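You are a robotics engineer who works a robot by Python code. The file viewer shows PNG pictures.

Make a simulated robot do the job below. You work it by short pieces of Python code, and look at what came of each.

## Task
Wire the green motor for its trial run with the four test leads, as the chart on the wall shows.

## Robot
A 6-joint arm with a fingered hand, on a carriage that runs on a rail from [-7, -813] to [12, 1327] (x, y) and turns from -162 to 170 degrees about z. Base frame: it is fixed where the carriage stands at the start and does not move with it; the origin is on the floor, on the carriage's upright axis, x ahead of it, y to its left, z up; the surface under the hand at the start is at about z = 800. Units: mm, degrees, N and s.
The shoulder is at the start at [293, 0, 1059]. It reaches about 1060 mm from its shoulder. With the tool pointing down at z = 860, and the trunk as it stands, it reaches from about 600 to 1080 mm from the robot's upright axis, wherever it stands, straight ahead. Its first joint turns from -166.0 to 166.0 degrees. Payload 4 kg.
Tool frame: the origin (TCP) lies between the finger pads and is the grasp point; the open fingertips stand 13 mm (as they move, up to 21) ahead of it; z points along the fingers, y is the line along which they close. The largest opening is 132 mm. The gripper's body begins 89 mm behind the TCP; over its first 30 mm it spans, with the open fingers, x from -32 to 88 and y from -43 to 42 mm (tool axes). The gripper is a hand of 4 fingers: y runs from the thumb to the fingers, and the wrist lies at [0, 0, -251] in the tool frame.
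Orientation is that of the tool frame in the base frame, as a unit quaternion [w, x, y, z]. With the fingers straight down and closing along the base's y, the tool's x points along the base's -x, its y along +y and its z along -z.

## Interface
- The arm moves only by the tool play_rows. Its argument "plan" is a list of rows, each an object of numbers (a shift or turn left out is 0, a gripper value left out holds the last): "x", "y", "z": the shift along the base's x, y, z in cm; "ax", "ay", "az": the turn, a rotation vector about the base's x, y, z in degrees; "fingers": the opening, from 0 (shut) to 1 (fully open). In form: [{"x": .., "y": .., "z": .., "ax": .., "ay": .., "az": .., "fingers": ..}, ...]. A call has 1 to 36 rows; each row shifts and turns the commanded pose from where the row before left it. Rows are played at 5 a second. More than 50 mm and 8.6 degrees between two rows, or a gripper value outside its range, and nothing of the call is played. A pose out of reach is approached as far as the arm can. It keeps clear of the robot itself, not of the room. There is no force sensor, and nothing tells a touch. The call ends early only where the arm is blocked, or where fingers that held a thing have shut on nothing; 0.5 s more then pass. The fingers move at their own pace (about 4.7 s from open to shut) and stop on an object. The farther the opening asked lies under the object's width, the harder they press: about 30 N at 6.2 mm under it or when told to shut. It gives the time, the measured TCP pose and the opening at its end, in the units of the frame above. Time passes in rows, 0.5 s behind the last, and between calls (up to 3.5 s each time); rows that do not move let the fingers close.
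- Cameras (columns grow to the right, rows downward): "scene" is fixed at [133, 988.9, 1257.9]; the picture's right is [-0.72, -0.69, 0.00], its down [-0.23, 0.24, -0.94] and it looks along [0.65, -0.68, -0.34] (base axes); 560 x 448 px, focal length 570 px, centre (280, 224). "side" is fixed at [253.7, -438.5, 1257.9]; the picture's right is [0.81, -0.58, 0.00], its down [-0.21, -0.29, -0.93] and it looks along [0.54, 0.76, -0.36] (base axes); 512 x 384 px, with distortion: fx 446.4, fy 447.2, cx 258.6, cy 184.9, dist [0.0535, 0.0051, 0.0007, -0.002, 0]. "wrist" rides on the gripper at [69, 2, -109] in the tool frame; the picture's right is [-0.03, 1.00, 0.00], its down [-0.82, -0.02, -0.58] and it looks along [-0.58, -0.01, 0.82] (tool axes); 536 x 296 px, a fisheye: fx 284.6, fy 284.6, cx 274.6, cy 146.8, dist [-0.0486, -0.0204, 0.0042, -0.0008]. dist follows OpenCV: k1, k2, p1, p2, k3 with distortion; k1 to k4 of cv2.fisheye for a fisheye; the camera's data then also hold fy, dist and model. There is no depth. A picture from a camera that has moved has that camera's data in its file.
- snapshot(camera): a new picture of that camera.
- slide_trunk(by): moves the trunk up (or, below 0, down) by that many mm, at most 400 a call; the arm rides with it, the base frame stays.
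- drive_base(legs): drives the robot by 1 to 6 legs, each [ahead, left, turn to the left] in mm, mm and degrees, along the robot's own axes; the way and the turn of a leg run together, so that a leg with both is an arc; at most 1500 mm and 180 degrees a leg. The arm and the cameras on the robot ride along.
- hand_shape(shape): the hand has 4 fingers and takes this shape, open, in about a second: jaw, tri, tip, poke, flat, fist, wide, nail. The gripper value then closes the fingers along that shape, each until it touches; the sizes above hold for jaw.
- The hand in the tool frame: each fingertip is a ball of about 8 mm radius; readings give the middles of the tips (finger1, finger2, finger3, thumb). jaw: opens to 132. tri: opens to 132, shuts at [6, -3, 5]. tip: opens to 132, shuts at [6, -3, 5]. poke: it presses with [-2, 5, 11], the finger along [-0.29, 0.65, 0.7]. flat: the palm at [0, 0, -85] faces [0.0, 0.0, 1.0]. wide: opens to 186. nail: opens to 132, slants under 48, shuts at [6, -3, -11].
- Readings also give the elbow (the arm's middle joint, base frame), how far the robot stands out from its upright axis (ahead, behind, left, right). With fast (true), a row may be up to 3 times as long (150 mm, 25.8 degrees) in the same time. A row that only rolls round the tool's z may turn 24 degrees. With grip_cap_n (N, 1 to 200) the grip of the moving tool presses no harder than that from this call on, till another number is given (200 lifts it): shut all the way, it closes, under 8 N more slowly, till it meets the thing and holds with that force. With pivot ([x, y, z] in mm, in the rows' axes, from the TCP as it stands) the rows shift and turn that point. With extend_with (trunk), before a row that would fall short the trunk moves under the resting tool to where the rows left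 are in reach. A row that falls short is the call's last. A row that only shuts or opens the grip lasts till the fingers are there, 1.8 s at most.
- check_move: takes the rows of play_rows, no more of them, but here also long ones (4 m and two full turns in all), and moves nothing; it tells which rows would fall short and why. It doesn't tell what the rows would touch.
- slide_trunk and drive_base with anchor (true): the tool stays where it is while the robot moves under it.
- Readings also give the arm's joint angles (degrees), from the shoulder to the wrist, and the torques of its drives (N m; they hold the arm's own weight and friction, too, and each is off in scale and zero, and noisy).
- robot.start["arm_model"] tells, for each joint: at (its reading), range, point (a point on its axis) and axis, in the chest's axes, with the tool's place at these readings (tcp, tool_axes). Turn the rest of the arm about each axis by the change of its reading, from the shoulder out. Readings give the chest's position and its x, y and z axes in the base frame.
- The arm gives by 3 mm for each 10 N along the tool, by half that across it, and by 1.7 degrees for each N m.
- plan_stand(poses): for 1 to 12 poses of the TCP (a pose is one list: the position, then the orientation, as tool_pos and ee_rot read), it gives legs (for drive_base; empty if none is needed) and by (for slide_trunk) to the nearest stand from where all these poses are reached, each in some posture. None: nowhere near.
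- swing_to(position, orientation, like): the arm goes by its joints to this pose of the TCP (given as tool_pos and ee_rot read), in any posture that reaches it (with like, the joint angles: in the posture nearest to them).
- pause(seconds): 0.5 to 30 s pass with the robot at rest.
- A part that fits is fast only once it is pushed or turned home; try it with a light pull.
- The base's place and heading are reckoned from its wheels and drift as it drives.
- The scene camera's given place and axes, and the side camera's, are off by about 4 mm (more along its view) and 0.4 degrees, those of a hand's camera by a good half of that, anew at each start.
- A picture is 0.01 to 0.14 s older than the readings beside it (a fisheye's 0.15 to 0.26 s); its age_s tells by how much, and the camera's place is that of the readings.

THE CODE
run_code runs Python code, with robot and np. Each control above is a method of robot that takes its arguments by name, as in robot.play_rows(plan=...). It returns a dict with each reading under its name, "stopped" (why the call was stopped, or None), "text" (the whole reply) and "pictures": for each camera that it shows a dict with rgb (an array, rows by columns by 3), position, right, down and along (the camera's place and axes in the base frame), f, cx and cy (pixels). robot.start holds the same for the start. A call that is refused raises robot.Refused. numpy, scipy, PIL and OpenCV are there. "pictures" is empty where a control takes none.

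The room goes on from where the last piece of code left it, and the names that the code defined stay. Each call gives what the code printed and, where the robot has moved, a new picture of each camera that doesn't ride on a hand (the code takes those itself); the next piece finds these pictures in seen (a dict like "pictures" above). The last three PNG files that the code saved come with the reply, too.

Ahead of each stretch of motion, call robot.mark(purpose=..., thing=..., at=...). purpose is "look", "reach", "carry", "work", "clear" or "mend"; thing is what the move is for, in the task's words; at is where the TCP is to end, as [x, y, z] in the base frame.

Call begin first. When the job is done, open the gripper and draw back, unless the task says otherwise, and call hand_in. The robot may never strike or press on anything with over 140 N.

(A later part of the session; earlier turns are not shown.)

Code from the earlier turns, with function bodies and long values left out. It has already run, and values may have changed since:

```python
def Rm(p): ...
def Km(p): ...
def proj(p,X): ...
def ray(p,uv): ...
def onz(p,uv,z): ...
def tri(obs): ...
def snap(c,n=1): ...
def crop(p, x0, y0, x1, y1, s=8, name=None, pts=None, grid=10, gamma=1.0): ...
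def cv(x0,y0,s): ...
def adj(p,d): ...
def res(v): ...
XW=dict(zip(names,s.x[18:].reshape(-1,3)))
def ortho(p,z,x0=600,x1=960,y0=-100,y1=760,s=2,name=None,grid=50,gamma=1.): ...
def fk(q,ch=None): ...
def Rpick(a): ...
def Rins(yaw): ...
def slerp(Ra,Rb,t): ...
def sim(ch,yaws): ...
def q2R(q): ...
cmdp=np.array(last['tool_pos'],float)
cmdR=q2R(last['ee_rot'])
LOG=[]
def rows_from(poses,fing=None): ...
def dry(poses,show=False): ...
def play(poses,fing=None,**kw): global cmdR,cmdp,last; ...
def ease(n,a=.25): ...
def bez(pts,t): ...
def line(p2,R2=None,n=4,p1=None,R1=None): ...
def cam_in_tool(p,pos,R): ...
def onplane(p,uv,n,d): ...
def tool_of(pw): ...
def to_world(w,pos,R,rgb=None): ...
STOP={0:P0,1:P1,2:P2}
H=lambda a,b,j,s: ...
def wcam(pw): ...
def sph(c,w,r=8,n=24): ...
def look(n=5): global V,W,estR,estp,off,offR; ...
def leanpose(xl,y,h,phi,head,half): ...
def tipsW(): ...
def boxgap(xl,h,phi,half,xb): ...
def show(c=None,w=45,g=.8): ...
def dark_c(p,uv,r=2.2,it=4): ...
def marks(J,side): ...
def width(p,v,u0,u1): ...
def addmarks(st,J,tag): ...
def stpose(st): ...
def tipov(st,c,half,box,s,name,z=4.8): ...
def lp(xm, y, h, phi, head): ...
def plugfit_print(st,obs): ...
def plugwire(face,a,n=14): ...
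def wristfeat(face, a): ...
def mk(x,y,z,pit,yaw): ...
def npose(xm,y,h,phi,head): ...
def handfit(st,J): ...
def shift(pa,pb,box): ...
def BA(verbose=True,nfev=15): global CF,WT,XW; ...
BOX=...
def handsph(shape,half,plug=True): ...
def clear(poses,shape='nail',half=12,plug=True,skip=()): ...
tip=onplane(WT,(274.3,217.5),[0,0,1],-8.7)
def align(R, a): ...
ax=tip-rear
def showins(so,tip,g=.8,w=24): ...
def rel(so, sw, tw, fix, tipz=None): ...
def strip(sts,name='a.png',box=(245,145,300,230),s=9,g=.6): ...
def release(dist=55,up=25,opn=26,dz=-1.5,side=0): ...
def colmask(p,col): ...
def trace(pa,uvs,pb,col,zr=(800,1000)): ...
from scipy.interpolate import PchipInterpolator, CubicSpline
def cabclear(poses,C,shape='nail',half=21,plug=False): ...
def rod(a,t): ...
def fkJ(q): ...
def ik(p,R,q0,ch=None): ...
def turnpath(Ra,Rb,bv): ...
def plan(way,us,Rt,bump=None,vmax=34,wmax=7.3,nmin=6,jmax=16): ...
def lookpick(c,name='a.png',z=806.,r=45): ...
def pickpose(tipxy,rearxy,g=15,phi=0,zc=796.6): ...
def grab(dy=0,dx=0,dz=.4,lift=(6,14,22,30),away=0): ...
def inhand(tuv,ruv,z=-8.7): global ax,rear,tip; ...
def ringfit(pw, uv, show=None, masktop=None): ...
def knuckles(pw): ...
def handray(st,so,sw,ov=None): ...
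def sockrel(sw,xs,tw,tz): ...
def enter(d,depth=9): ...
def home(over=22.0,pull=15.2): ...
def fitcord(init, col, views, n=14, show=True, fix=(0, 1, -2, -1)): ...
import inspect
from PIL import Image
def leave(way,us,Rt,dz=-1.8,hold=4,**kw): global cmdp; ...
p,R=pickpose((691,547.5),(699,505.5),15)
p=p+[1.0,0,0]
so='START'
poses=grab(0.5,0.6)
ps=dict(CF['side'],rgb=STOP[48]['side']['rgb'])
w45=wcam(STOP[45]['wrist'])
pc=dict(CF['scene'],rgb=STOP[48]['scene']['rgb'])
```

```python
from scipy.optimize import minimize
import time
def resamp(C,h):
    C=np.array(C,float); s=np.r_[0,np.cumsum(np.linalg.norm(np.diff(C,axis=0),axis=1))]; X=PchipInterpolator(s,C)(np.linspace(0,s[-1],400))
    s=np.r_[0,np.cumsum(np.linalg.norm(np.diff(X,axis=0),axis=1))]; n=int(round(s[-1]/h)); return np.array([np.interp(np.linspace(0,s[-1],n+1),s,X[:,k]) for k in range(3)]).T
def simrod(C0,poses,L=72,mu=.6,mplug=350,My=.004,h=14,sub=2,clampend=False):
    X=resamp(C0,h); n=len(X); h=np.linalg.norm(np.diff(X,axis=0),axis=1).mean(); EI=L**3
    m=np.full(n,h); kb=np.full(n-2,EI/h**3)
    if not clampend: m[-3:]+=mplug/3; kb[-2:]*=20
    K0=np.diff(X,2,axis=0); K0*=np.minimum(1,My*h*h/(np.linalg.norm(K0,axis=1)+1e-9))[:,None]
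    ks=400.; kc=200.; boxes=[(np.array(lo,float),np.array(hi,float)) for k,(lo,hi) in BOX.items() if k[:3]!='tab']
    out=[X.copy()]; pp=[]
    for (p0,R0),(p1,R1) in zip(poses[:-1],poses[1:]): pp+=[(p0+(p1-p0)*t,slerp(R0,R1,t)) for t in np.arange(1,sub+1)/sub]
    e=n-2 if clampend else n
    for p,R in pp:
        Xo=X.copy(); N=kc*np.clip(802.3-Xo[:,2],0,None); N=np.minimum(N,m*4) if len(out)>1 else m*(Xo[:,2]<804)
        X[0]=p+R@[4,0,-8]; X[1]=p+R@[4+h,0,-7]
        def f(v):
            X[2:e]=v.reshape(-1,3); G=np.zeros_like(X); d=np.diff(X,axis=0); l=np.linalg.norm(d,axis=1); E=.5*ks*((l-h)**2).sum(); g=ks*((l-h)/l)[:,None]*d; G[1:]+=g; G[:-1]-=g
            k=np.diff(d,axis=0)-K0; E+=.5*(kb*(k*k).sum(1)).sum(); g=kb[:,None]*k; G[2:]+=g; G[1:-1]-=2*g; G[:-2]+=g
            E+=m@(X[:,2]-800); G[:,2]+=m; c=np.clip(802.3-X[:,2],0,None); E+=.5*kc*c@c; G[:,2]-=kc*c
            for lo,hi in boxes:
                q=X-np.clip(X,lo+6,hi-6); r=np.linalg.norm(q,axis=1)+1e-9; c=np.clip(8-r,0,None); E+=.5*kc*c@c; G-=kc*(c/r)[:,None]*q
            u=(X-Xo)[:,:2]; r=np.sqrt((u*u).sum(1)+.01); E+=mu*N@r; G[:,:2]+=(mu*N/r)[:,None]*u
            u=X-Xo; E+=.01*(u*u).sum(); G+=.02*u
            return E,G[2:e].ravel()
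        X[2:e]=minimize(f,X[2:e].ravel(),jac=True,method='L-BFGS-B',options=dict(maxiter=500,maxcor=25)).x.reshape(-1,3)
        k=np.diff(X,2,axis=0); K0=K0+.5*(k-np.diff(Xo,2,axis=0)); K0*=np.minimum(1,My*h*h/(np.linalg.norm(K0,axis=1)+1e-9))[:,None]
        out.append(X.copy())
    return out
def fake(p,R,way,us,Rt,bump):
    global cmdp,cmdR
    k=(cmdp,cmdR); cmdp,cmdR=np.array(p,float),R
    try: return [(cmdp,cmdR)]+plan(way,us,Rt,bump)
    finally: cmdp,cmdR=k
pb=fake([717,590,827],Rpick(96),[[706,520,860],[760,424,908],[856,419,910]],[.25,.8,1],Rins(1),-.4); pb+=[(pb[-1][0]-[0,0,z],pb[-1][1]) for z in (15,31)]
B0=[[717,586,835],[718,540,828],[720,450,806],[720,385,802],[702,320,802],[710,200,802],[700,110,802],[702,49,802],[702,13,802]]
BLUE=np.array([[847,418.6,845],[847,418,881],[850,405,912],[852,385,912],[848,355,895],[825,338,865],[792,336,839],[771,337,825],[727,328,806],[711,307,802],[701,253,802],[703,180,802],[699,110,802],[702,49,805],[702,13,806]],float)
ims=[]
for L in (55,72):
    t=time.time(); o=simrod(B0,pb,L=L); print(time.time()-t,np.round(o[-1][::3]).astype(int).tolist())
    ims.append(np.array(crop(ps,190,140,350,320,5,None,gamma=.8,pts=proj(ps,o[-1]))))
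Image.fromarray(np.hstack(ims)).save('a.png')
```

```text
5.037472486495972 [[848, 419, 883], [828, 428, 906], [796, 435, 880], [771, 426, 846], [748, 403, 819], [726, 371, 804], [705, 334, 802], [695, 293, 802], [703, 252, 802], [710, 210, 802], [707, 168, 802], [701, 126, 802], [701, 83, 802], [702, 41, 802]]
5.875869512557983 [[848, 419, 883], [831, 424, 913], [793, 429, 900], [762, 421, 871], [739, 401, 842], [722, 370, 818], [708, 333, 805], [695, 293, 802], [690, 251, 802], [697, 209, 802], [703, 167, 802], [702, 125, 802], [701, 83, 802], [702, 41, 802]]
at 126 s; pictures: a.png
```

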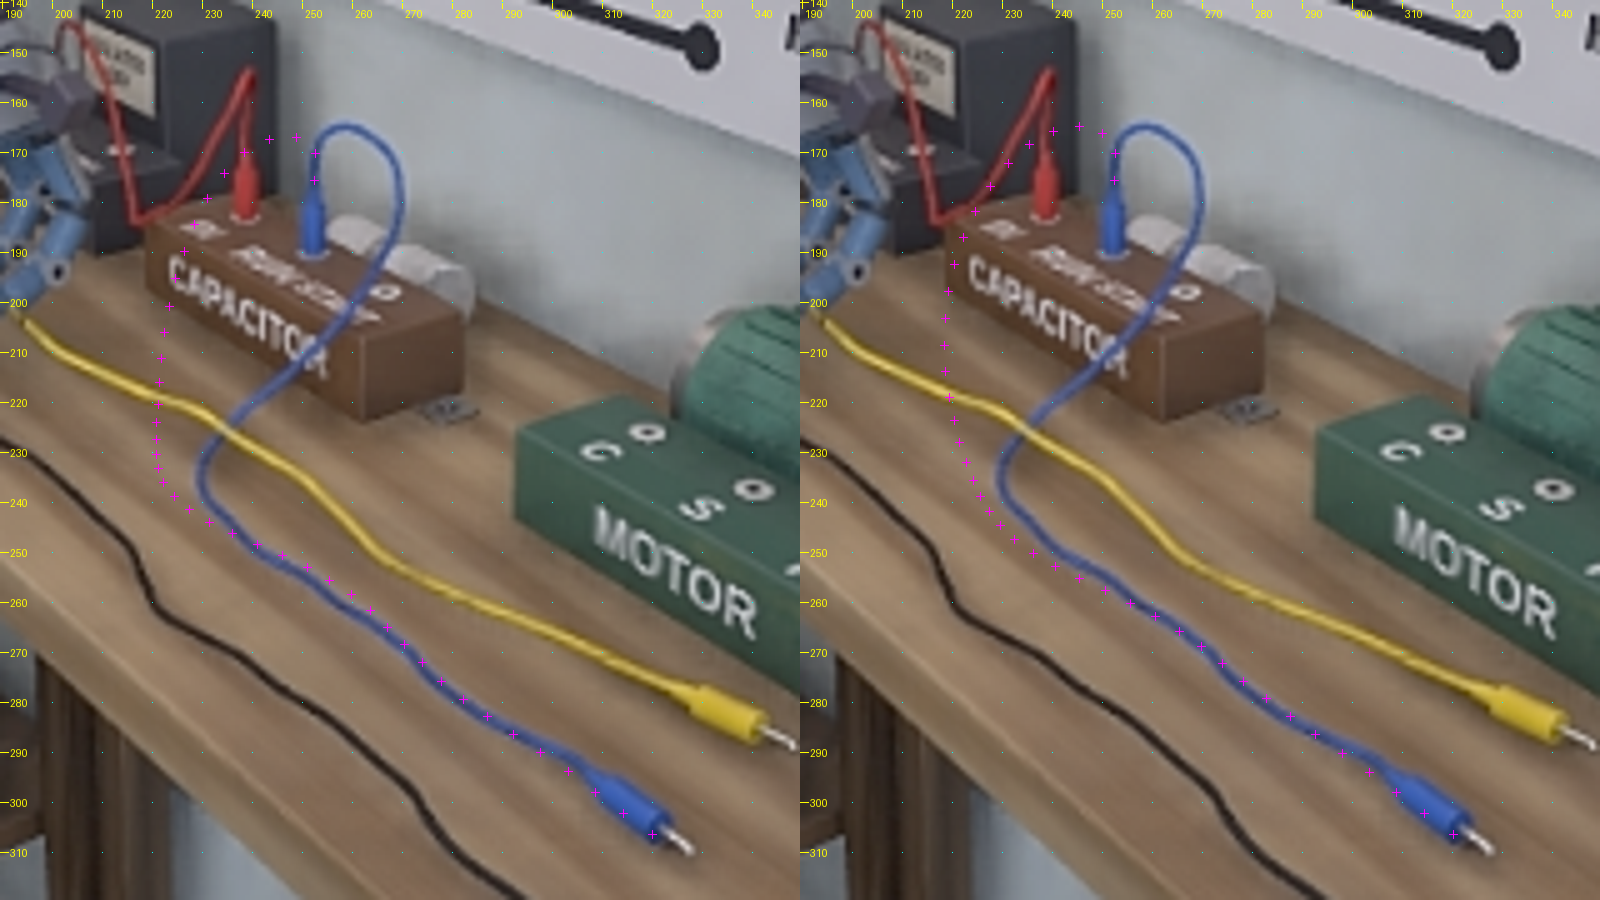

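```python
src=inspect.getsource(simrod)
src=src.replace("        def f(v):","        HS=handsph('nail',10,False); HS=HS[np.abs(HS[:,1])+np.abs(HS[:,2]+11)>16]; HP=p+HS[:,:3]@R.T; ii,jj=np.nonzero(np.linalg.norm(X[:,None]-HP[None],axis=2)<HS[:,3]+35)\n        def f(v):")
src=src.replace("            u=(X-Xo)[:,:2];","            q=X[ii]-HP[jj]; r=np.linalg.norm(q,axis=1); c=np.clip(HS[jj,3]+4-r,0,None); E+=.5*kc*c@c; np.add.at(G,ii,-kc*(c/r)[:,None]*q)\n            u=(X-Xo)[:,:2];")
exec(src); SRC=src
o=simrod(B0,pb,L=62); print(np.round(o[-1][::3]).astype(int).tolist())
ims=[np.array(crop(ps,190,140,350,320,3,None,gamma=.8,pts=proj(ps,o[-1])))]
Y0=[[701,495,835],[706,450,826],[718,390,815],[738,333,814],[745,280,803],[737,205,802],[750,140,802],[765,69,805],[769,33,806]]
Rt=Rins(-8); tg=np.array([856,356,910.])
opts={'direct':([[706,440,870],[770,375,910],tg],[.3,.8,1]),
 'up':([[690,490,930],[700,450,985],[780,375,925],tg],[.25,.5,.85,1]),
 'front':([[660,540,900],[665,520,975],[780,375,925],tg],[.2,.45,.85,1]),
 'far':([[690,570,900],[700,550,985],[780,375,925],tg],[.2,.45,.85,1])}
for k,(w,u) in opts.items():
    P=fake([701,498,827],cmdR,w,u,Rt,-.4); P+=[(P[-1][0]-[0,0,z],Rt) for z in (15,31)]
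    o=simrod(Y0,P,L=62); print(k,len(P),'max drag',np.round(max(o,key=lambda X:X[-1,1])[[-4,-1],:2]).tolist(),'end',np.round(o[-1][[-7,-4,-1],:2]).tolist())
    ims.append(np.array(crop(ps,190,140,350,320,3,None,gamma=.8,pts=proj(ps,o[-1]))))
Image.fromarray(np.vstack([np.hstack(ims[:3]),np.hstack(ims[2:])])).save('a.png')
```

```text
[[848, 419, 883], [843, 403, 916], [831, 367, 905], [820, 347, 870], [804, 338, 832], [773, 332, 807], [733, 319, 802], [702, 292, 802], [694, 251, 802], [701, 210, 802], [706, 168, 802], [702, 125, 802], [701, 83, 802], [702, 41, 802]]
direct 22 max drag [[764.0, 75.0], [769.0, 33.0]] end [[755.0, 115.0], [764.0, 74.0], [769.0, 33.0]]
up 23 max drag [[762.0, 86.0], [767.0, 44.0]] end [[755.0, 127.0], [762.0, 86.0], [767.0, 44.0]]
front 24 max drag [[750.0, 142.0], [757.0, 101.0]] end [[740.0, 183.0], [750.0, 142.0], [757.0, 101.0]]
far 24 max drag [[751.0, 172.0], [755.0, 130.0]] end [[745.0, 213.0], [751.0, 172.0], [755.0, 130.0]]
at 126 s; pictures: a.png
```

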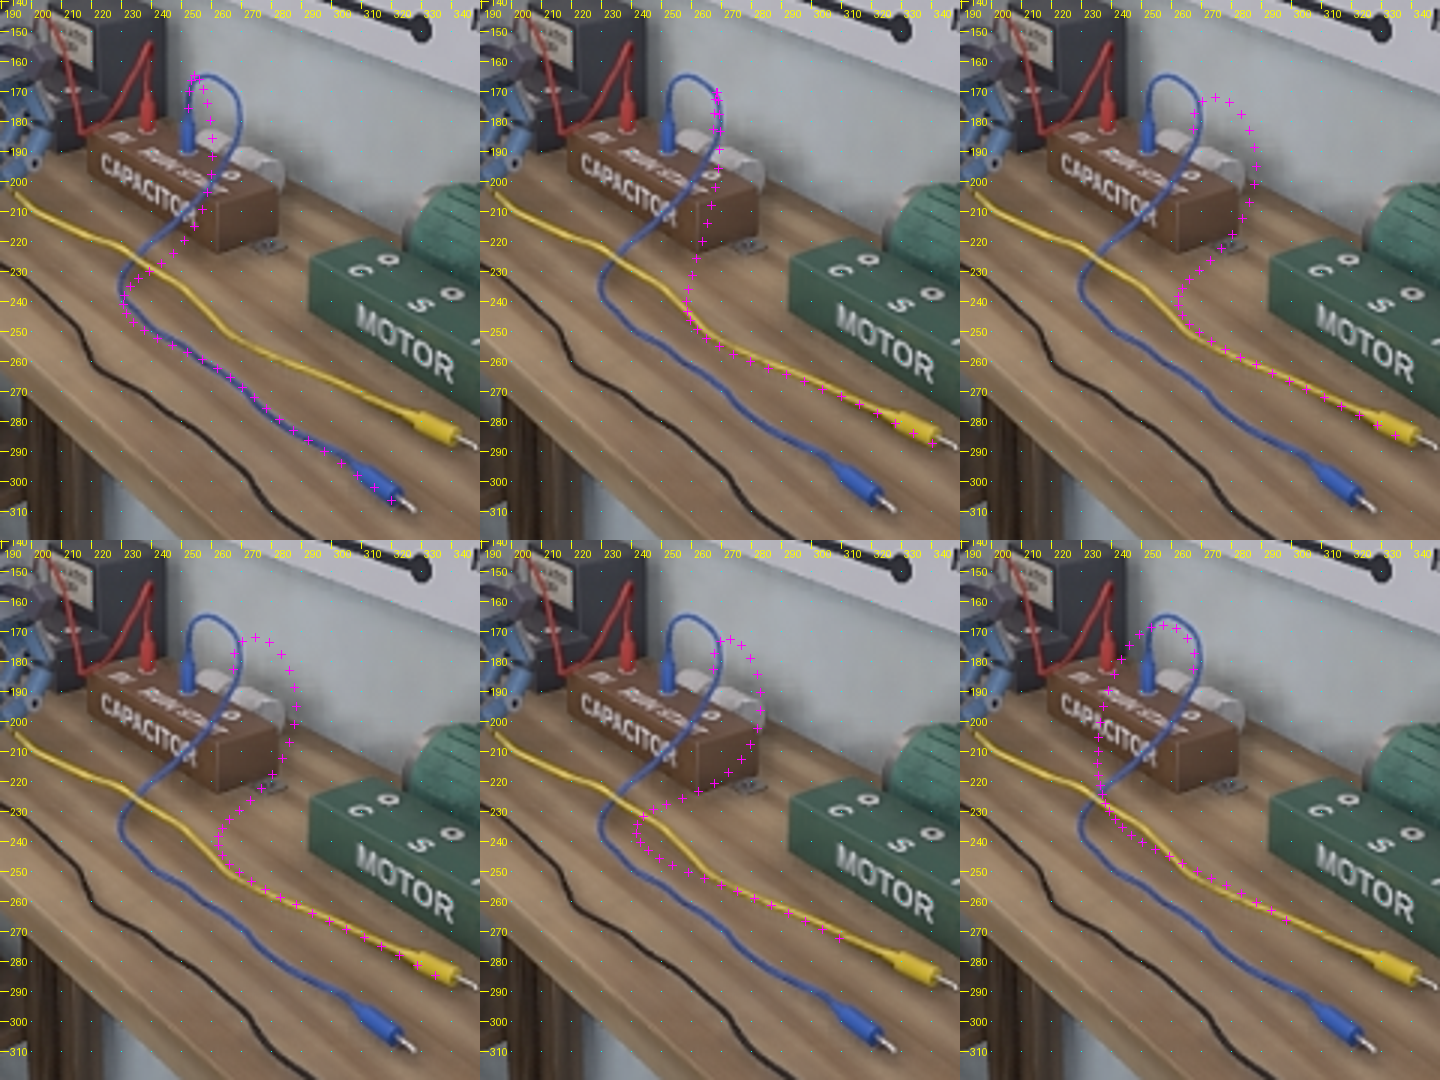

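```python
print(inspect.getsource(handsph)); print(BOX)
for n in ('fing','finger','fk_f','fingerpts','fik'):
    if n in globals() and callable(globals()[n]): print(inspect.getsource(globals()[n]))
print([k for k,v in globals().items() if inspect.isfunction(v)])
Image.fromarray(np.vstack([np.array(ortho(CF[c],806,680,830,-20,160,5,None,10)) for c in ('side','scene')])).save('a.png')
print([(i,round(l['clock']),l['opening'],np.array(l['fingertips'])[:2,1:].tolist()) for i,l in enumerate(LOG)])
```

```text
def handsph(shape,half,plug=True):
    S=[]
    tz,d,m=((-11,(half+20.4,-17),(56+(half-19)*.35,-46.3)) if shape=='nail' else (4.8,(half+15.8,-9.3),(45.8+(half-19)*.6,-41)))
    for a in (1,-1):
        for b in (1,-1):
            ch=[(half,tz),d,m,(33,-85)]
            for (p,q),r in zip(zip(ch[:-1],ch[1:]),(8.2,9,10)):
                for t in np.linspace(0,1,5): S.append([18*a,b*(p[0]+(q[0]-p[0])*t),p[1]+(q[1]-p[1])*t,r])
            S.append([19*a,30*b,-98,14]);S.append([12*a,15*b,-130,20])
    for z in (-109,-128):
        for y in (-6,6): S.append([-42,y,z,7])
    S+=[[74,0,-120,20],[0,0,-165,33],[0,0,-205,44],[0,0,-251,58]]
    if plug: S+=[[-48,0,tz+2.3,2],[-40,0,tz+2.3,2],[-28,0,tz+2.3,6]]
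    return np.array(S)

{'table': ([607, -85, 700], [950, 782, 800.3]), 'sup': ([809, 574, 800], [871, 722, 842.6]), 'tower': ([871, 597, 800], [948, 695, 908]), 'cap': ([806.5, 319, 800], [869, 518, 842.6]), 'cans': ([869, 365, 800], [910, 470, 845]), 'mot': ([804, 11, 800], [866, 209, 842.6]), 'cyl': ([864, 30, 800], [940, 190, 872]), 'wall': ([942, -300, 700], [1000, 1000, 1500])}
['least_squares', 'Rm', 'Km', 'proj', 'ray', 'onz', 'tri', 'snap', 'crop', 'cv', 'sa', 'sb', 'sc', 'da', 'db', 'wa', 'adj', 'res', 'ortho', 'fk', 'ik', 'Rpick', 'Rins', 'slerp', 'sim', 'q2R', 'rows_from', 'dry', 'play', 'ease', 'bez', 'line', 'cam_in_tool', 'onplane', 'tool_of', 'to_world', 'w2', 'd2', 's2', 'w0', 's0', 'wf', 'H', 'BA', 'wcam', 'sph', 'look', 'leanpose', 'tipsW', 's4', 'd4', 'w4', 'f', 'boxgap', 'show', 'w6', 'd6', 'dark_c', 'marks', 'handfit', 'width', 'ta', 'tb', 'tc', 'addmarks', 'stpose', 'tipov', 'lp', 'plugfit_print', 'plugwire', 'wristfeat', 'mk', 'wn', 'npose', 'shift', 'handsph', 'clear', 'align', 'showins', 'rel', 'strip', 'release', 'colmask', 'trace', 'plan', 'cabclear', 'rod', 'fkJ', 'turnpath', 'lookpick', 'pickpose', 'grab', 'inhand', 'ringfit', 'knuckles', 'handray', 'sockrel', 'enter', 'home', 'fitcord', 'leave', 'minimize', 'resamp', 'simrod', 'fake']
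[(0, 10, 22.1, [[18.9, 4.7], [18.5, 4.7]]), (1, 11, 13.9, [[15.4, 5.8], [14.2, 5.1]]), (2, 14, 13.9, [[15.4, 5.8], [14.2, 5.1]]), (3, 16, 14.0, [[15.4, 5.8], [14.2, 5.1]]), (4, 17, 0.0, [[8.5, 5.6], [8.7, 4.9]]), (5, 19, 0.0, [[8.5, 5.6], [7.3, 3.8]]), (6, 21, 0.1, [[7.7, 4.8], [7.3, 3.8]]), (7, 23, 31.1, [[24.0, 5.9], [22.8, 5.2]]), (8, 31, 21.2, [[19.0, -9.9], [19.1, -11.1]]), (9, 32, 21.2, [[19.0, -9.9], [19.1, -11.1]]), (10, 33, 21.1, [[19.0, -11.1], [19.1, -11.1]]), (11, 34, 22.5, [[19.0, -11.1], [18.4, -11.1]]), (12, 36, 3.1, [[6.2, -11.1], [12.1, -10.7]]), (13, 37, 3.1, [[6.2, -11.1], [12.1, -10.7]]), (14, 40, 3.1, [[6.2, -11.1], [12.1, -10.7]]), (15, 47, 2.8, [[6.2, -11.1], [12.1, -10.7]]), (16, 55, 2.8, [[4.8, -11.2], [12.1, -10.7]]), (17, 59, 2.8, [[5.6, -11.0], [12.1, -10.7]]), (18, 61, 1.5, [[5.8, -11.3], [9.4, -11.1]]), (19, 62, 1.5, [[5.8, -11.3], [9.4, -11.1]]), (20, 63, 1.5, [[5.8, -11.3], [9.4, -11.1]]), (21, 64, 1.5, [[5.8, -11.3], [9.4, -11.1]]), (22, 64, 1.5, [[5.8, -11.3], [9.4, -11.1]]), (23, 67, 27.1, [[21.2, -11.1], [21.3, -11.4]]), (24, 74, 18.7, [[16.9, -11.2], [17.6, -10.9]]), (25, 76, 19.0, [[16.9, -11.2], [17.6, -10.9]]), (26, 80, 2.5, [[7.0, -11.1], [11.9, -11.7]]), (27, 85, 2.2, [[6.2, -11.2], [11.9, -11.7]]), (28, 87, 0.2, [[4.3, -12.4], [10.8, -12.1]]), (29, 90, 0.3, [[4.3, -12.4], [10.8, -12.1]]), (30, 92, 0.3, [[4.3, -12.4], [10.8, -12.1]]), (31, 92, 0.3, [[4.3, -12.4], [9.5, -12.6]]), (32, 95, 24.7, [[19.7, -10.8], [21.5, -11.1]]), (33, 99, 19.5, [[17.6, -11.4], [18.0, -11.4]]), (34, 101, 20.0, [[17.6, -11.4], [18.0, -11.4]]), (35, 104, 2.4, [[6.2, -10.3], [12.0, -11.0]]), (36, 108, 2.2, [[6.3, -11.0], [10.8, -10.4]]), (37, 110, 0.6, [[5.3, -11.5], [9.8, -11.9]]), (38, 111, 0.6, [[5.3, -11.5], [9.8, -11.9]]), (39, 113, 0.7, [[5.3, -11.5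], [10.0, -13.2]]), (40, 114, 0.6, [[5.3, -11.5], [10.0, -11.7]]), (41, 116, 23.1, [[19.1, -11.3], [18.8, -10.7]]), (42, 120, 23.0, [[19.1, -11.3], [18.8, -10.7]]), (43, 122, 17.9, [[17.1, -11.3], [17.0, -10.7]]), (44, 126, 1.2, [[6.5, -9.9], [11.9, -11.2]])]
at 126 s; pictures: a.png
```

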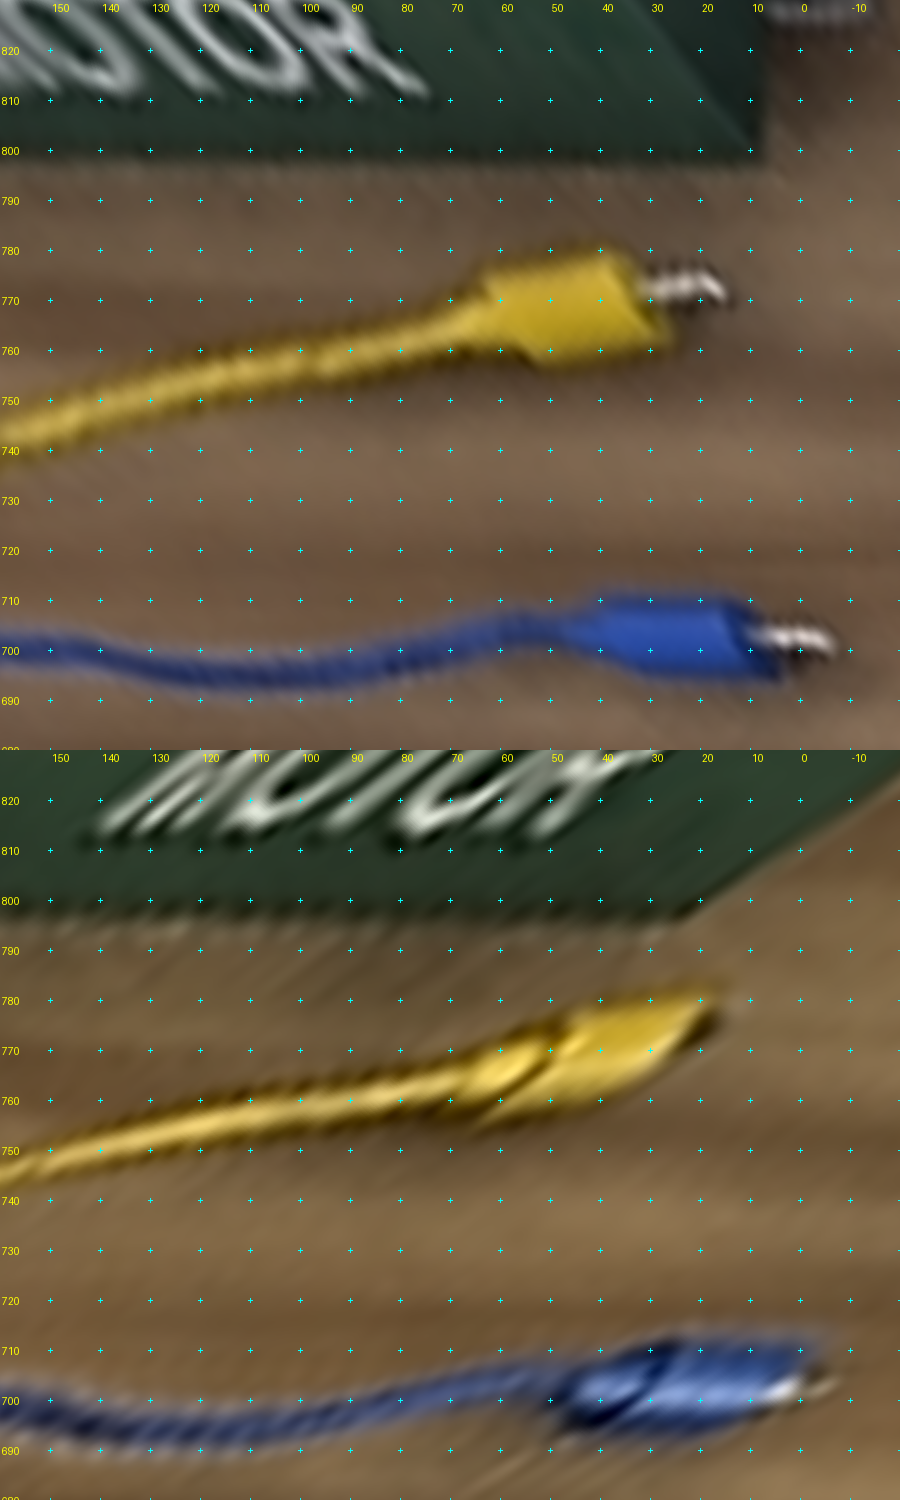

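```python
RED=np.array([[850,682,845],[850,682,880],[850,672,906],[848,643,900],[835,605,878],[818,570,850],[805,530,850],[800,495,880],[808,480,915],[825,478,927],[842,479,915],[848,480,880],[848,480,845]],float)
for yaw in (-12,-8,-4):
    Rt=align(Rins(yaw),ax); tgt=XW[so]+[0,0,11]-Rt@(tip+[0,0,-2])+[4.5,1.2,1]
    poses=plan([[712,440,872],[772,380,912],tgt],[.27,.74,1],Rt); print(yaw,tgt); rows=dry(poses); cabclear(poses,RED,half=11); cabclear(poses,BLUE,half=11,plug=True); clear(poses)
```

```text
bump -0.3
-12 [861.57 355.88 907.9 ]
rows 19 maxstep mm 22.6 deg 6.8 jstep [ 4.  4.  2. 13.  7. 11.] margin [120.  66.   6.  23.  20.  13.] end [ -27.   52.  134. -141.   95.  -85.]
cord [32, 35, 39, 43, 48, 53, 59, 63, 65, 63, 62, 60, 56, 50, 45, 43, 47, 48, 48]
cord [101, 101, 101, 102, 104, 105, 103, 101, 98, 94, 89, 83, 75, 65, 50, 34, 12, -5, -5]
clear 31.6tab78 37.0tab78 42.9tab78 47.8tab76 50.9tab76 53.6tab76 56.1tab76 58.6tab76 61.2tab76 63.9tab76 66.6tab76 68.8tab76 68.2cap76 53.4cap76 36.5cap76 22.1cap76 18.6cap76 16.3cap76 15.3cap76
bump -0.4
-8 [861.71 356.61 907.9 ]
rows 19 maxstep mm 22.1 deg 6.9 jstep [ 4.  4.  2. 13.  7. 12.] margin [119.  66.   6.  17.  19.  13.] end [ -24.   52.  135. -147.   96.  -85.]
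cord [32, 35, 39, 43, 48, 53, 59, 63, 64, 63, 61, 59, 56, 51, 46, 45, 48, 50, 50]
cord [102, 101, 102, 103, 106, 106, 104, 103, 99, 95, 89, 83, 75, 64, 50, 33, 11, -6, -5]
clear 31.4tab78 36.3tab78 41.8tab78 46.1tab76 48.9tab76 51.4tab76 53.8tab76 56.3tab76 59.2tab76 62.3tab76 65.4tab76 68.0tab76 67.2cap76 52.2cap76 35.5cap76 21.7cap76 18.5cap76 16.3cap76 15.3cap76
bump -0.4
-4 [861.8  357.36 907.9 ]
rows 19 maxstep mm 22.0 deg 7.0 jstep [ 4.  4.  2. 14.  7. 12.] margin [120.  66.   4.  10.  17.  13.] end [ -22.   52.  137. -154.   98.  -85.]
cord [32, 35, 39, 44, 49, 54, 60, 65, 66, 65, 63, 62, 59, 55, 50, 49, 51, 52, 52]
cord [102, 101, 102, 104, 106, 106, 104, 103, 99, 95, 90, 84, 75, 63, 49, 32, 11, -6, -4]
clear 31.5tab78 36.7tab78 42.3tab78 46.8tab76 49.7tab76 52.3tab76 54.8tab76 57.3tab76 60.1tab76 63.1tab76 66.1tab76 68.5tab76 67.8cap76 52.7cap76 36.0cap76 21.9cap76 18.6cap76 16.3cap76 15.3cap76
at 126 s; pictures: none, as the robot has not moved
```

```python
yaw=-7
Rt=align(Rins(yaw),ax); tgt=XW[so]+[0,0,9]-Rt@(tip+[0,0,-2])+[4.5,1.2,1]
poses=plan([[712,440,872],[772,380,910],tgt],[.27,.74,1],Rt); rows=dry(poses); clear(poses)
r=robot.check_move(plan=rows); print(r['text'])
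if 'every row' in r['text']:
    robot.mark(purpose='carry',thing='left plug of the yellow test lead, to CAPACITOR START',at=tgt.tolist())
    play(poses+[poses[-1]]*2,0.0,grip_cap_n=20); look(8); showins(so,tip); crop(V['wrist'],0,0,536,296,2,'c.png',grid=0,gamma=.8)
```

```text
bump -0.4
rows 19 maxstep mm 22.1 deg 6.9 jstep [ 4.  4.  2. 13.  7. 12.] margin [120.  65.   5.  15.  18.  13.] end [ -24.   53.  136. -149.   97.  -85.]
clear 31.5tab78 36.6tab78 42.1tab78 46.6tab76 49.3tab76 51.8tab76 54.1tab76 56.3tab76 58.8tab76 61.5tab76 64.2tab76 66.4tab76 66.5cap76 51.3cap76 34.3cap76 19.9cap76 16.5cap76 14.3cap76 13.3cap76
every row is in reach
fingertips at the last pose, as now bent (base frame): [[849.0, 350.0, 923.0], [848.0, 346.0, 887.0], [851.0, 369.0, 887.0], [851.0, 365.0, 924.0]]
t 130.4 stopped None cmd [861.73 356.8  905.9 ] meas-cmd [-1.73 -1.1  -0.6 ] rot [-0.1   0.06  0.03] open 0.2
  tips [[18.2, 5.4, -11.4], [-18.0, 9.5, -12.3], [-18.2, -10.3, -11.7], [18.0, -7.0, -9.8]] 
  q [-24.0, 52.8, 0.0, 135.9, -149.1, 97.4, -84.7] tau [0.2, -22.76, -0.95, -1.11, 0.15, 1.19, 0.06]
stop 49 est [860.08 357.74 904.96] off [ 1.65 -0.94  0.93] rotoff [ 0.03 -0.05 -0.22]
scene origin 213 226
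side origin 242 167
tip-socket by readings [4.79 1.84 9.07]
at 131 s; pictures: scene, side, a.png, b.png, c.png
```

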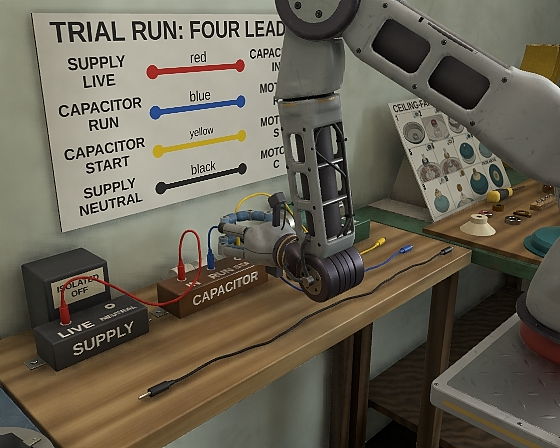

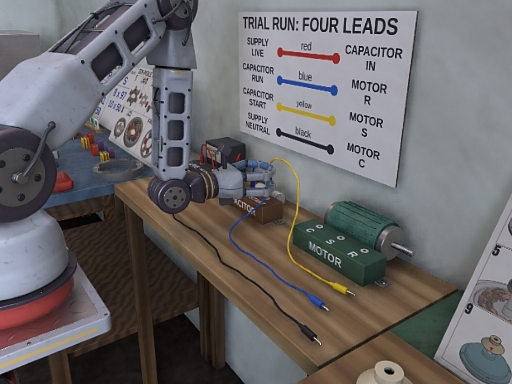

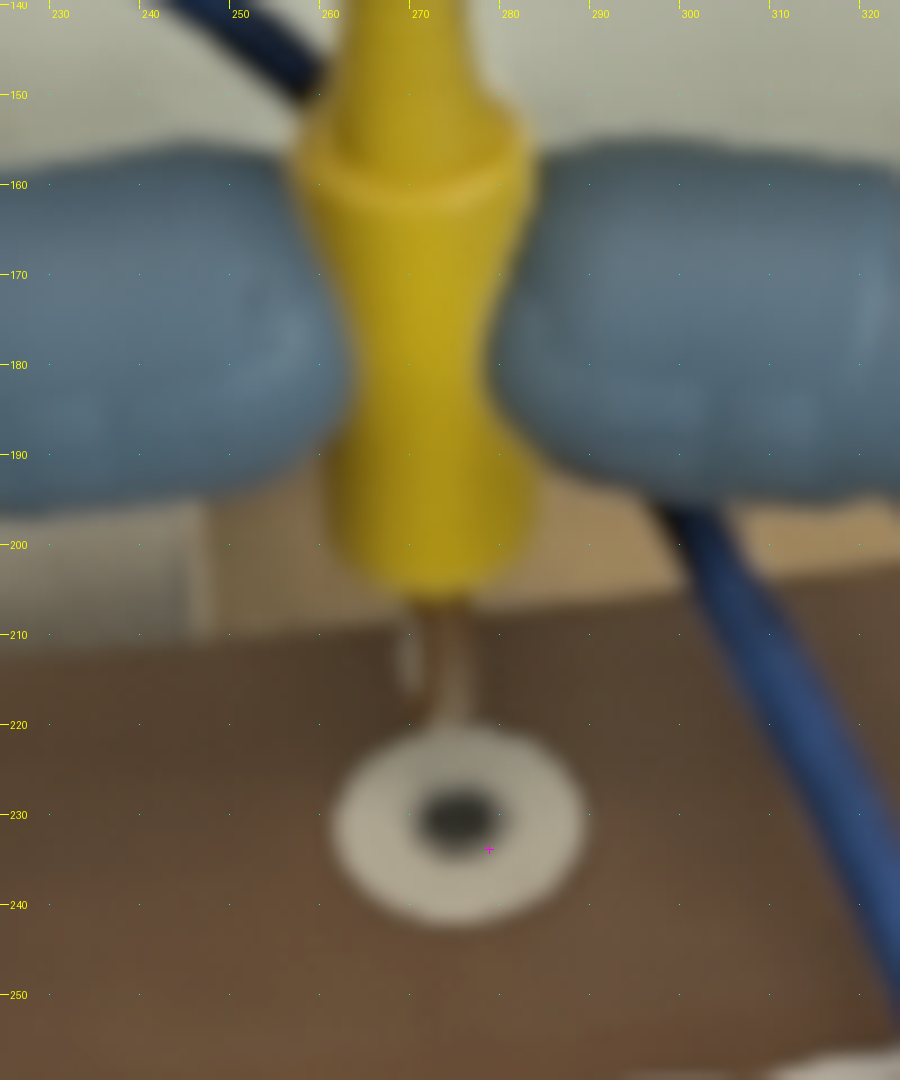

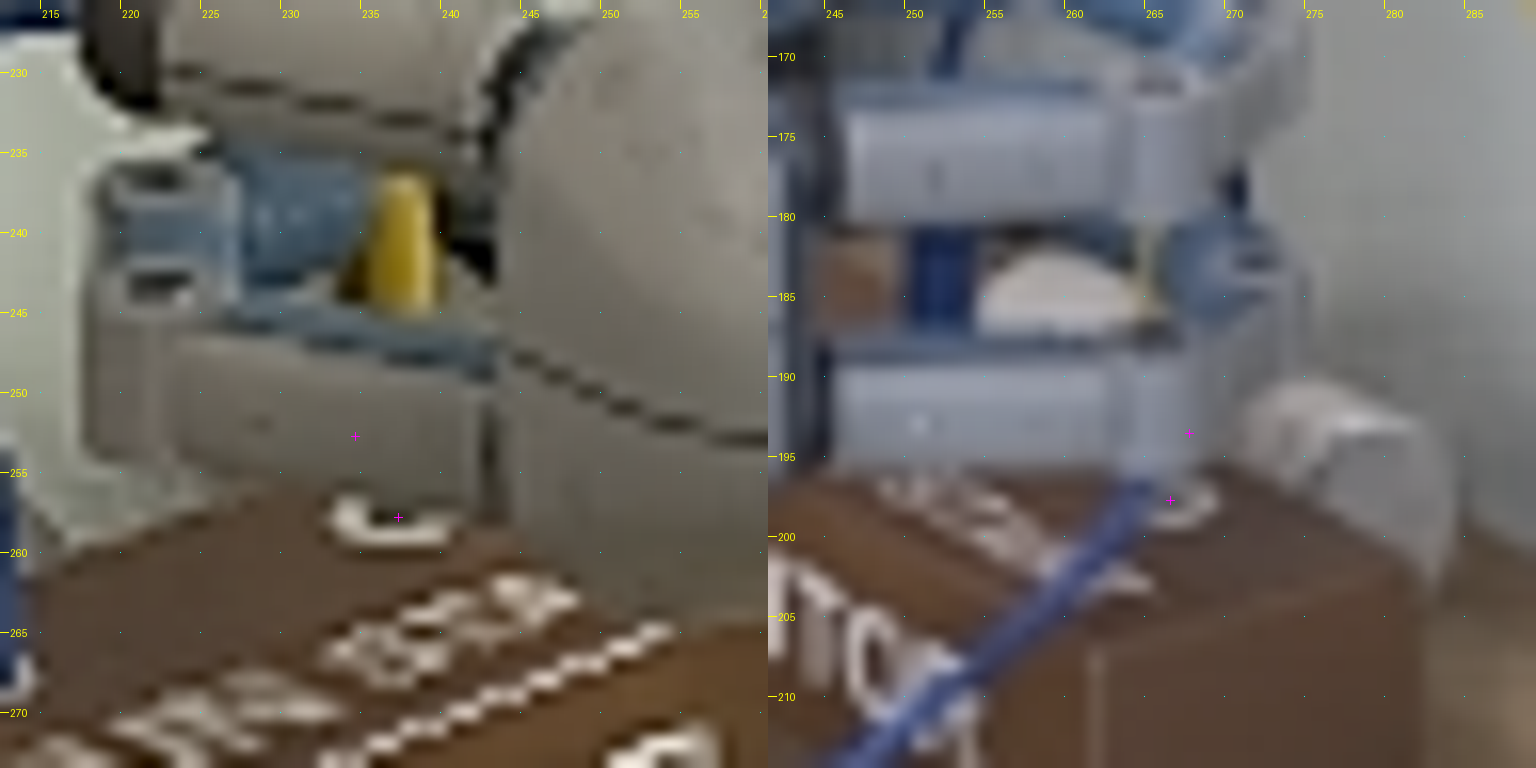

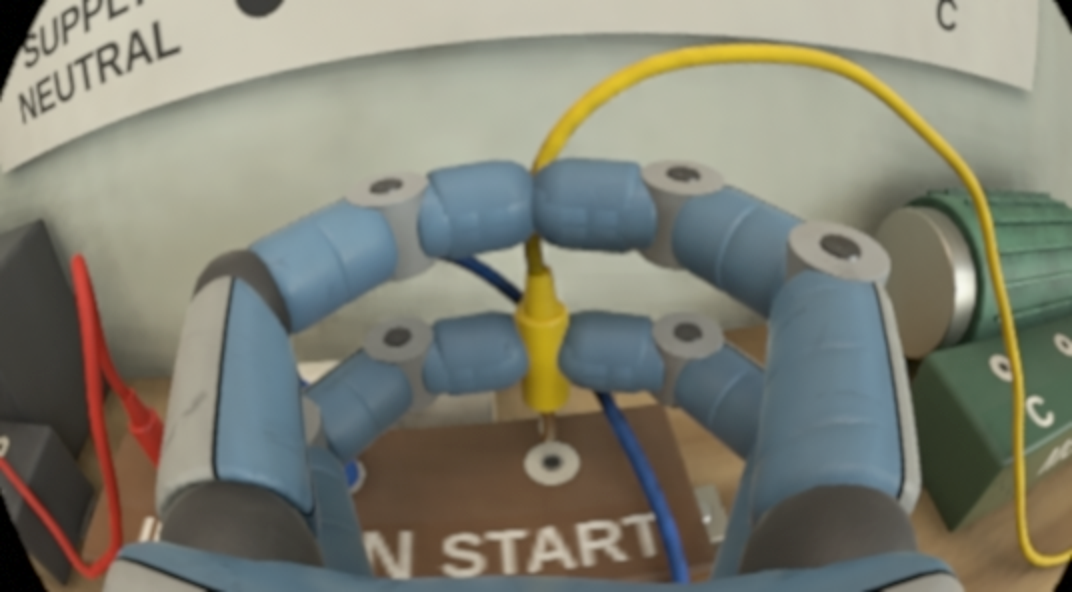

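```python
sw=dark_c(V['wrist'],(275.5,230.7),7)+[0,.35]; print(sw)
strip([47,48,49],'a.png',(245,125,300,230),9)
handray(49,so,sw); print('by cmd',XW[so][2]-cmdp[2]+.7)
print(onplane(WT,(274,220.8),[1,0,0],-51.2))
d=sockrel(sw,-60.5,(274,220.8),-10.9)
```

```text
[275.5  230.94]
scene socket x in tool [-59.16 -60.04 -60.   -58.71 -54.96] miss [0.53 0.03 0.16 0.55 0.46]
side socket x in tool [-58.63 -62.77 -65.69 -61.93 -61.19] miss [0.12 0.43 1.15 2.45 0.36]
by cmd -60.30156703278924
[-51.2    0.67 -10.9 ]
socket [-60.5    1.3  -10.74] tip [-51.2    0.67 -10.9 ] tip-socket [-0.1   0.51  9.31]
at 131 s; pictures: a.png
```

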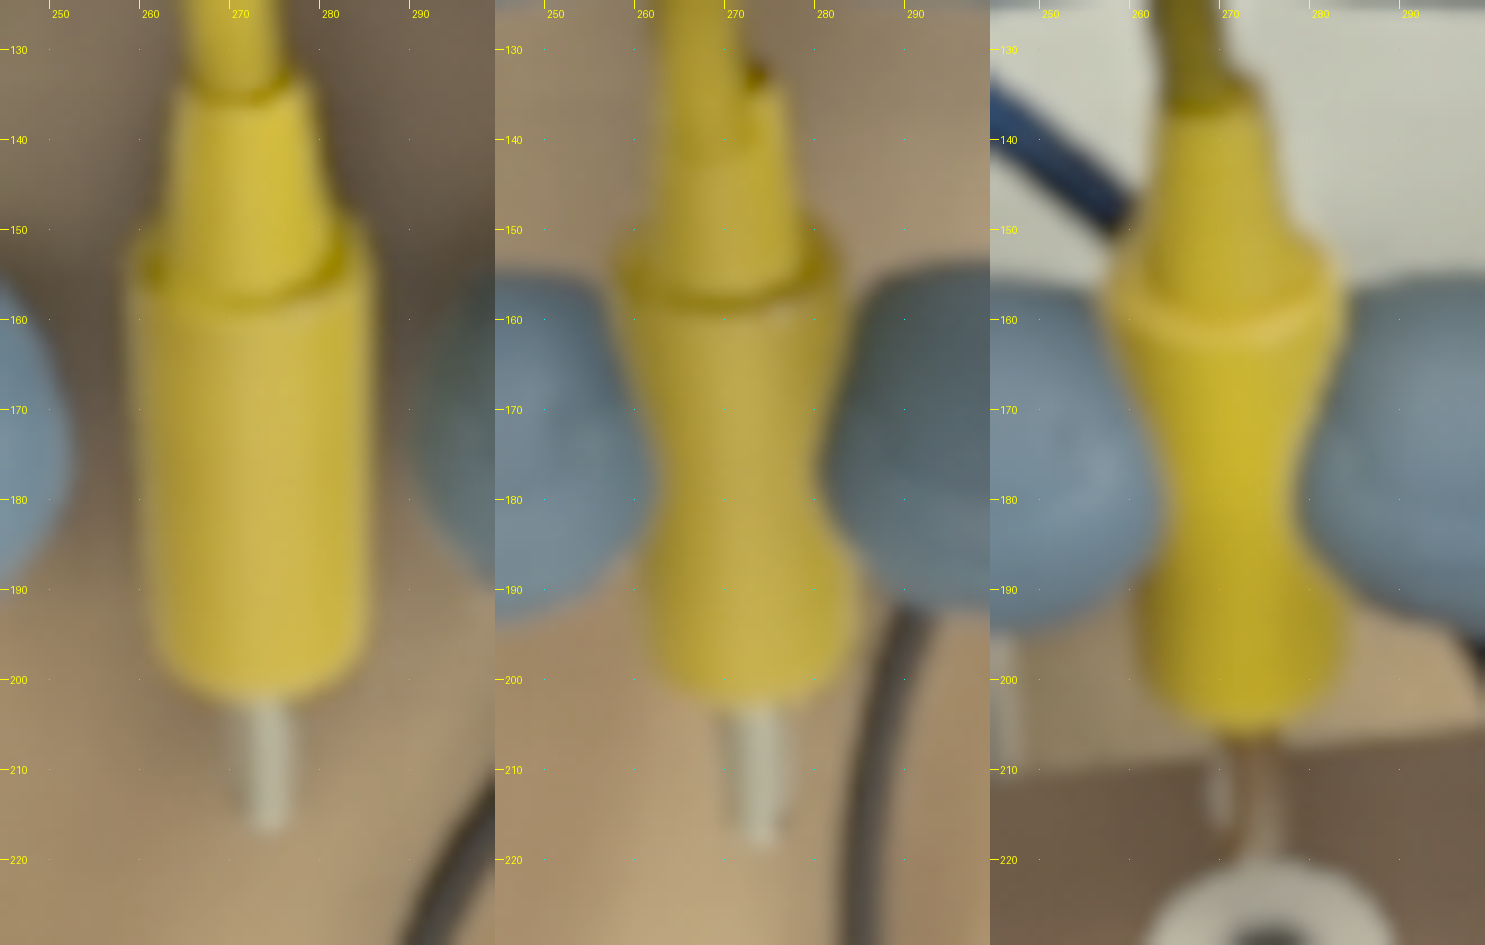

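```python
ztop=cmdp[2]-9.6
robot.mark(purpose='carry',thing='left plug of the yellow test lead, into CAPACITOR START',at=[float(cmdp[0]),float(cmdp[1]),float(ztop-16.5)])
play(enter([-0.1,0.4,9.6])); look(6); strip([49,50],box=(245,140,305,245))
```

```text
t 132.3 stopped None cmd [861.83 356.4  887.3 ] meas-cmd [-1.23 -1.3  -0.4 ] rot [0.07 0.13 0.19] open 0.2
  tips [[18.2, 5.4, -11.4], [-18.0, 9.5, -12.3], [-18.5, -10.2, -13.2], [18.0, -7.0, -9.8]] 
  q [-23.8, 55.6, 0.0, 134.7, -149.2, 98.8, -83.8] tau [0.55, -21.68, -0.42, 0.01, 0.44, 0.2, -0.08]
stop 50 est [860.91 356.56 885.51] off [ 0.92 -0.16  1.78] rotoff [-0.04 -0.17 -0.13]
at 132 s; pictures: scene, side, a.png
```

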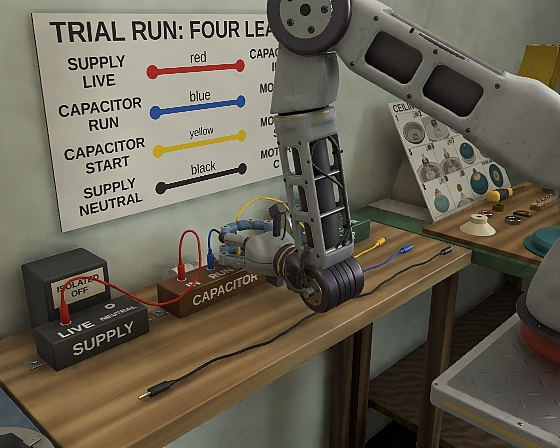

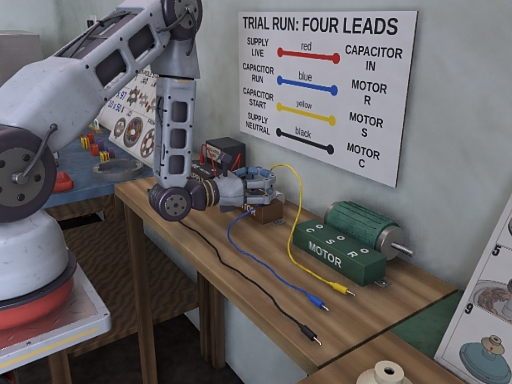

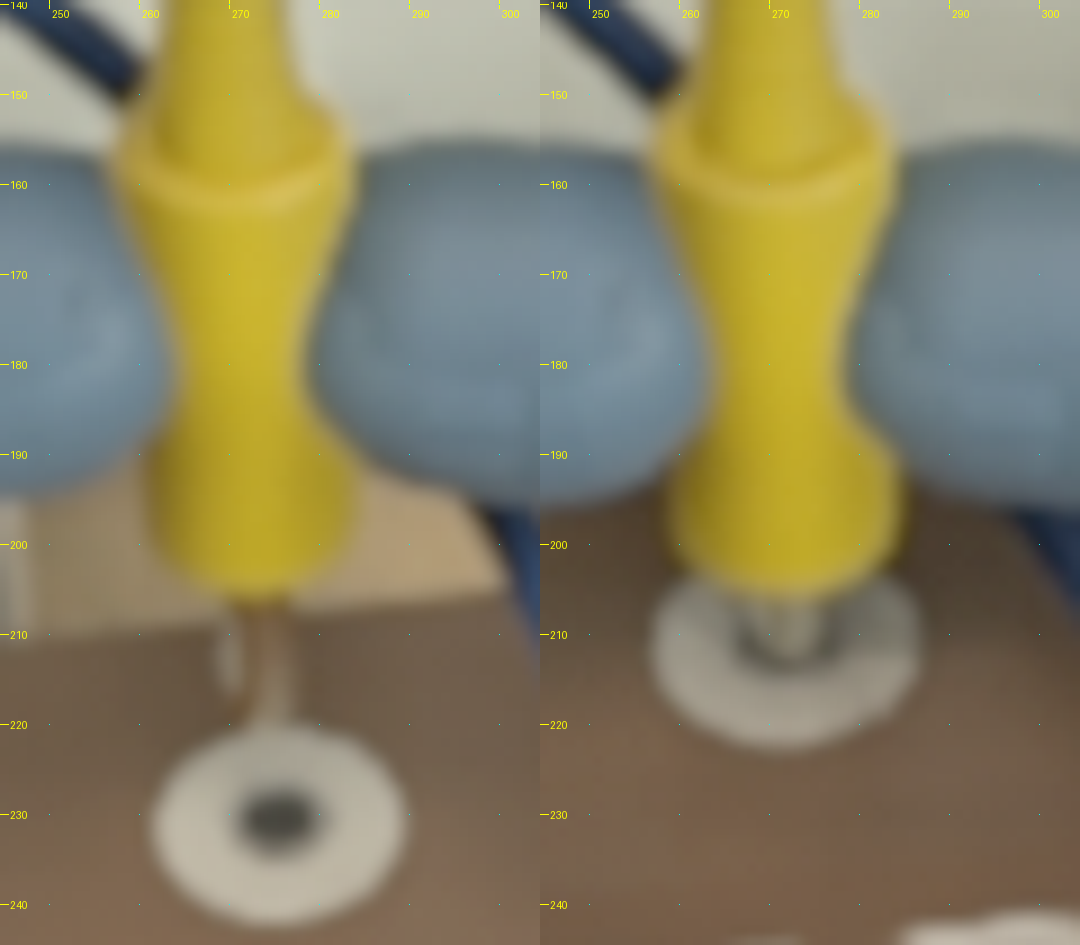

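```python
robot.mark(purpose='work',thing='yellow plug in CAPACITOR START: press home and try with a light pull',at=[float(cmdp[0]),float(cmdp[1]),float(ztop-16.5)])
home(); ortho(CF['side'],805,600,900,-100,400,3,'b.png',20)
```

```text
t 133.6 stopped None cmd [861.83 356.4  874.3 ] meas-cmd [-3.63 -1.1   3.7 ] rot [-0.1   0.06  0.19] open 0.2
  tips [[18.2, 5.4, -11.4], [-18.0, 9.5, -12.3], [-18.5, -10.2, -13.2], [18.0, -7.0, -9.8]] 
  q [-23.9, 57.3, 0.0, 134.0, -149.0, 99.7, -83.3] tau [0.14, -16.98, -0.67, 0.74, 0.08, -2.19, -0.02]
stop 51 est [858.88 357.74 876.35] off [ 2.96 -1.34 -2.06] rotoff [-0.11 -0.04 -0.13]
t 134.3 stopped None cmd [861.83 356.4  881.1 ] meas-cmd [-1.13  0.5  -2.2 ] rot [-0.    0.3   0.27] open 0.2
  tips [[18.2, 5.4, -11.4], [-18.0, 9.5, -12.3], [-18.5, -10.2, -13.2], [18.0, -7.0, -9.8]] 
  q [-23.9, 56.9, 0.0, 134.2, -149.0, 99.2, -83.5] tau [0.63, -24.42, -0.39, -1.78, 0.36, 1.53, -0.04]
stop 52 est [857.95 358.   877.53] off [ 3.89 -1.6   3.57] rotoff [ 0.11 -0.39 -0.14]
hand moved under pull (px) (array([-0.2 , -1.21]), 0.998)
at 134 s; pictures: scene, side, a.png, c.png, b.png
```

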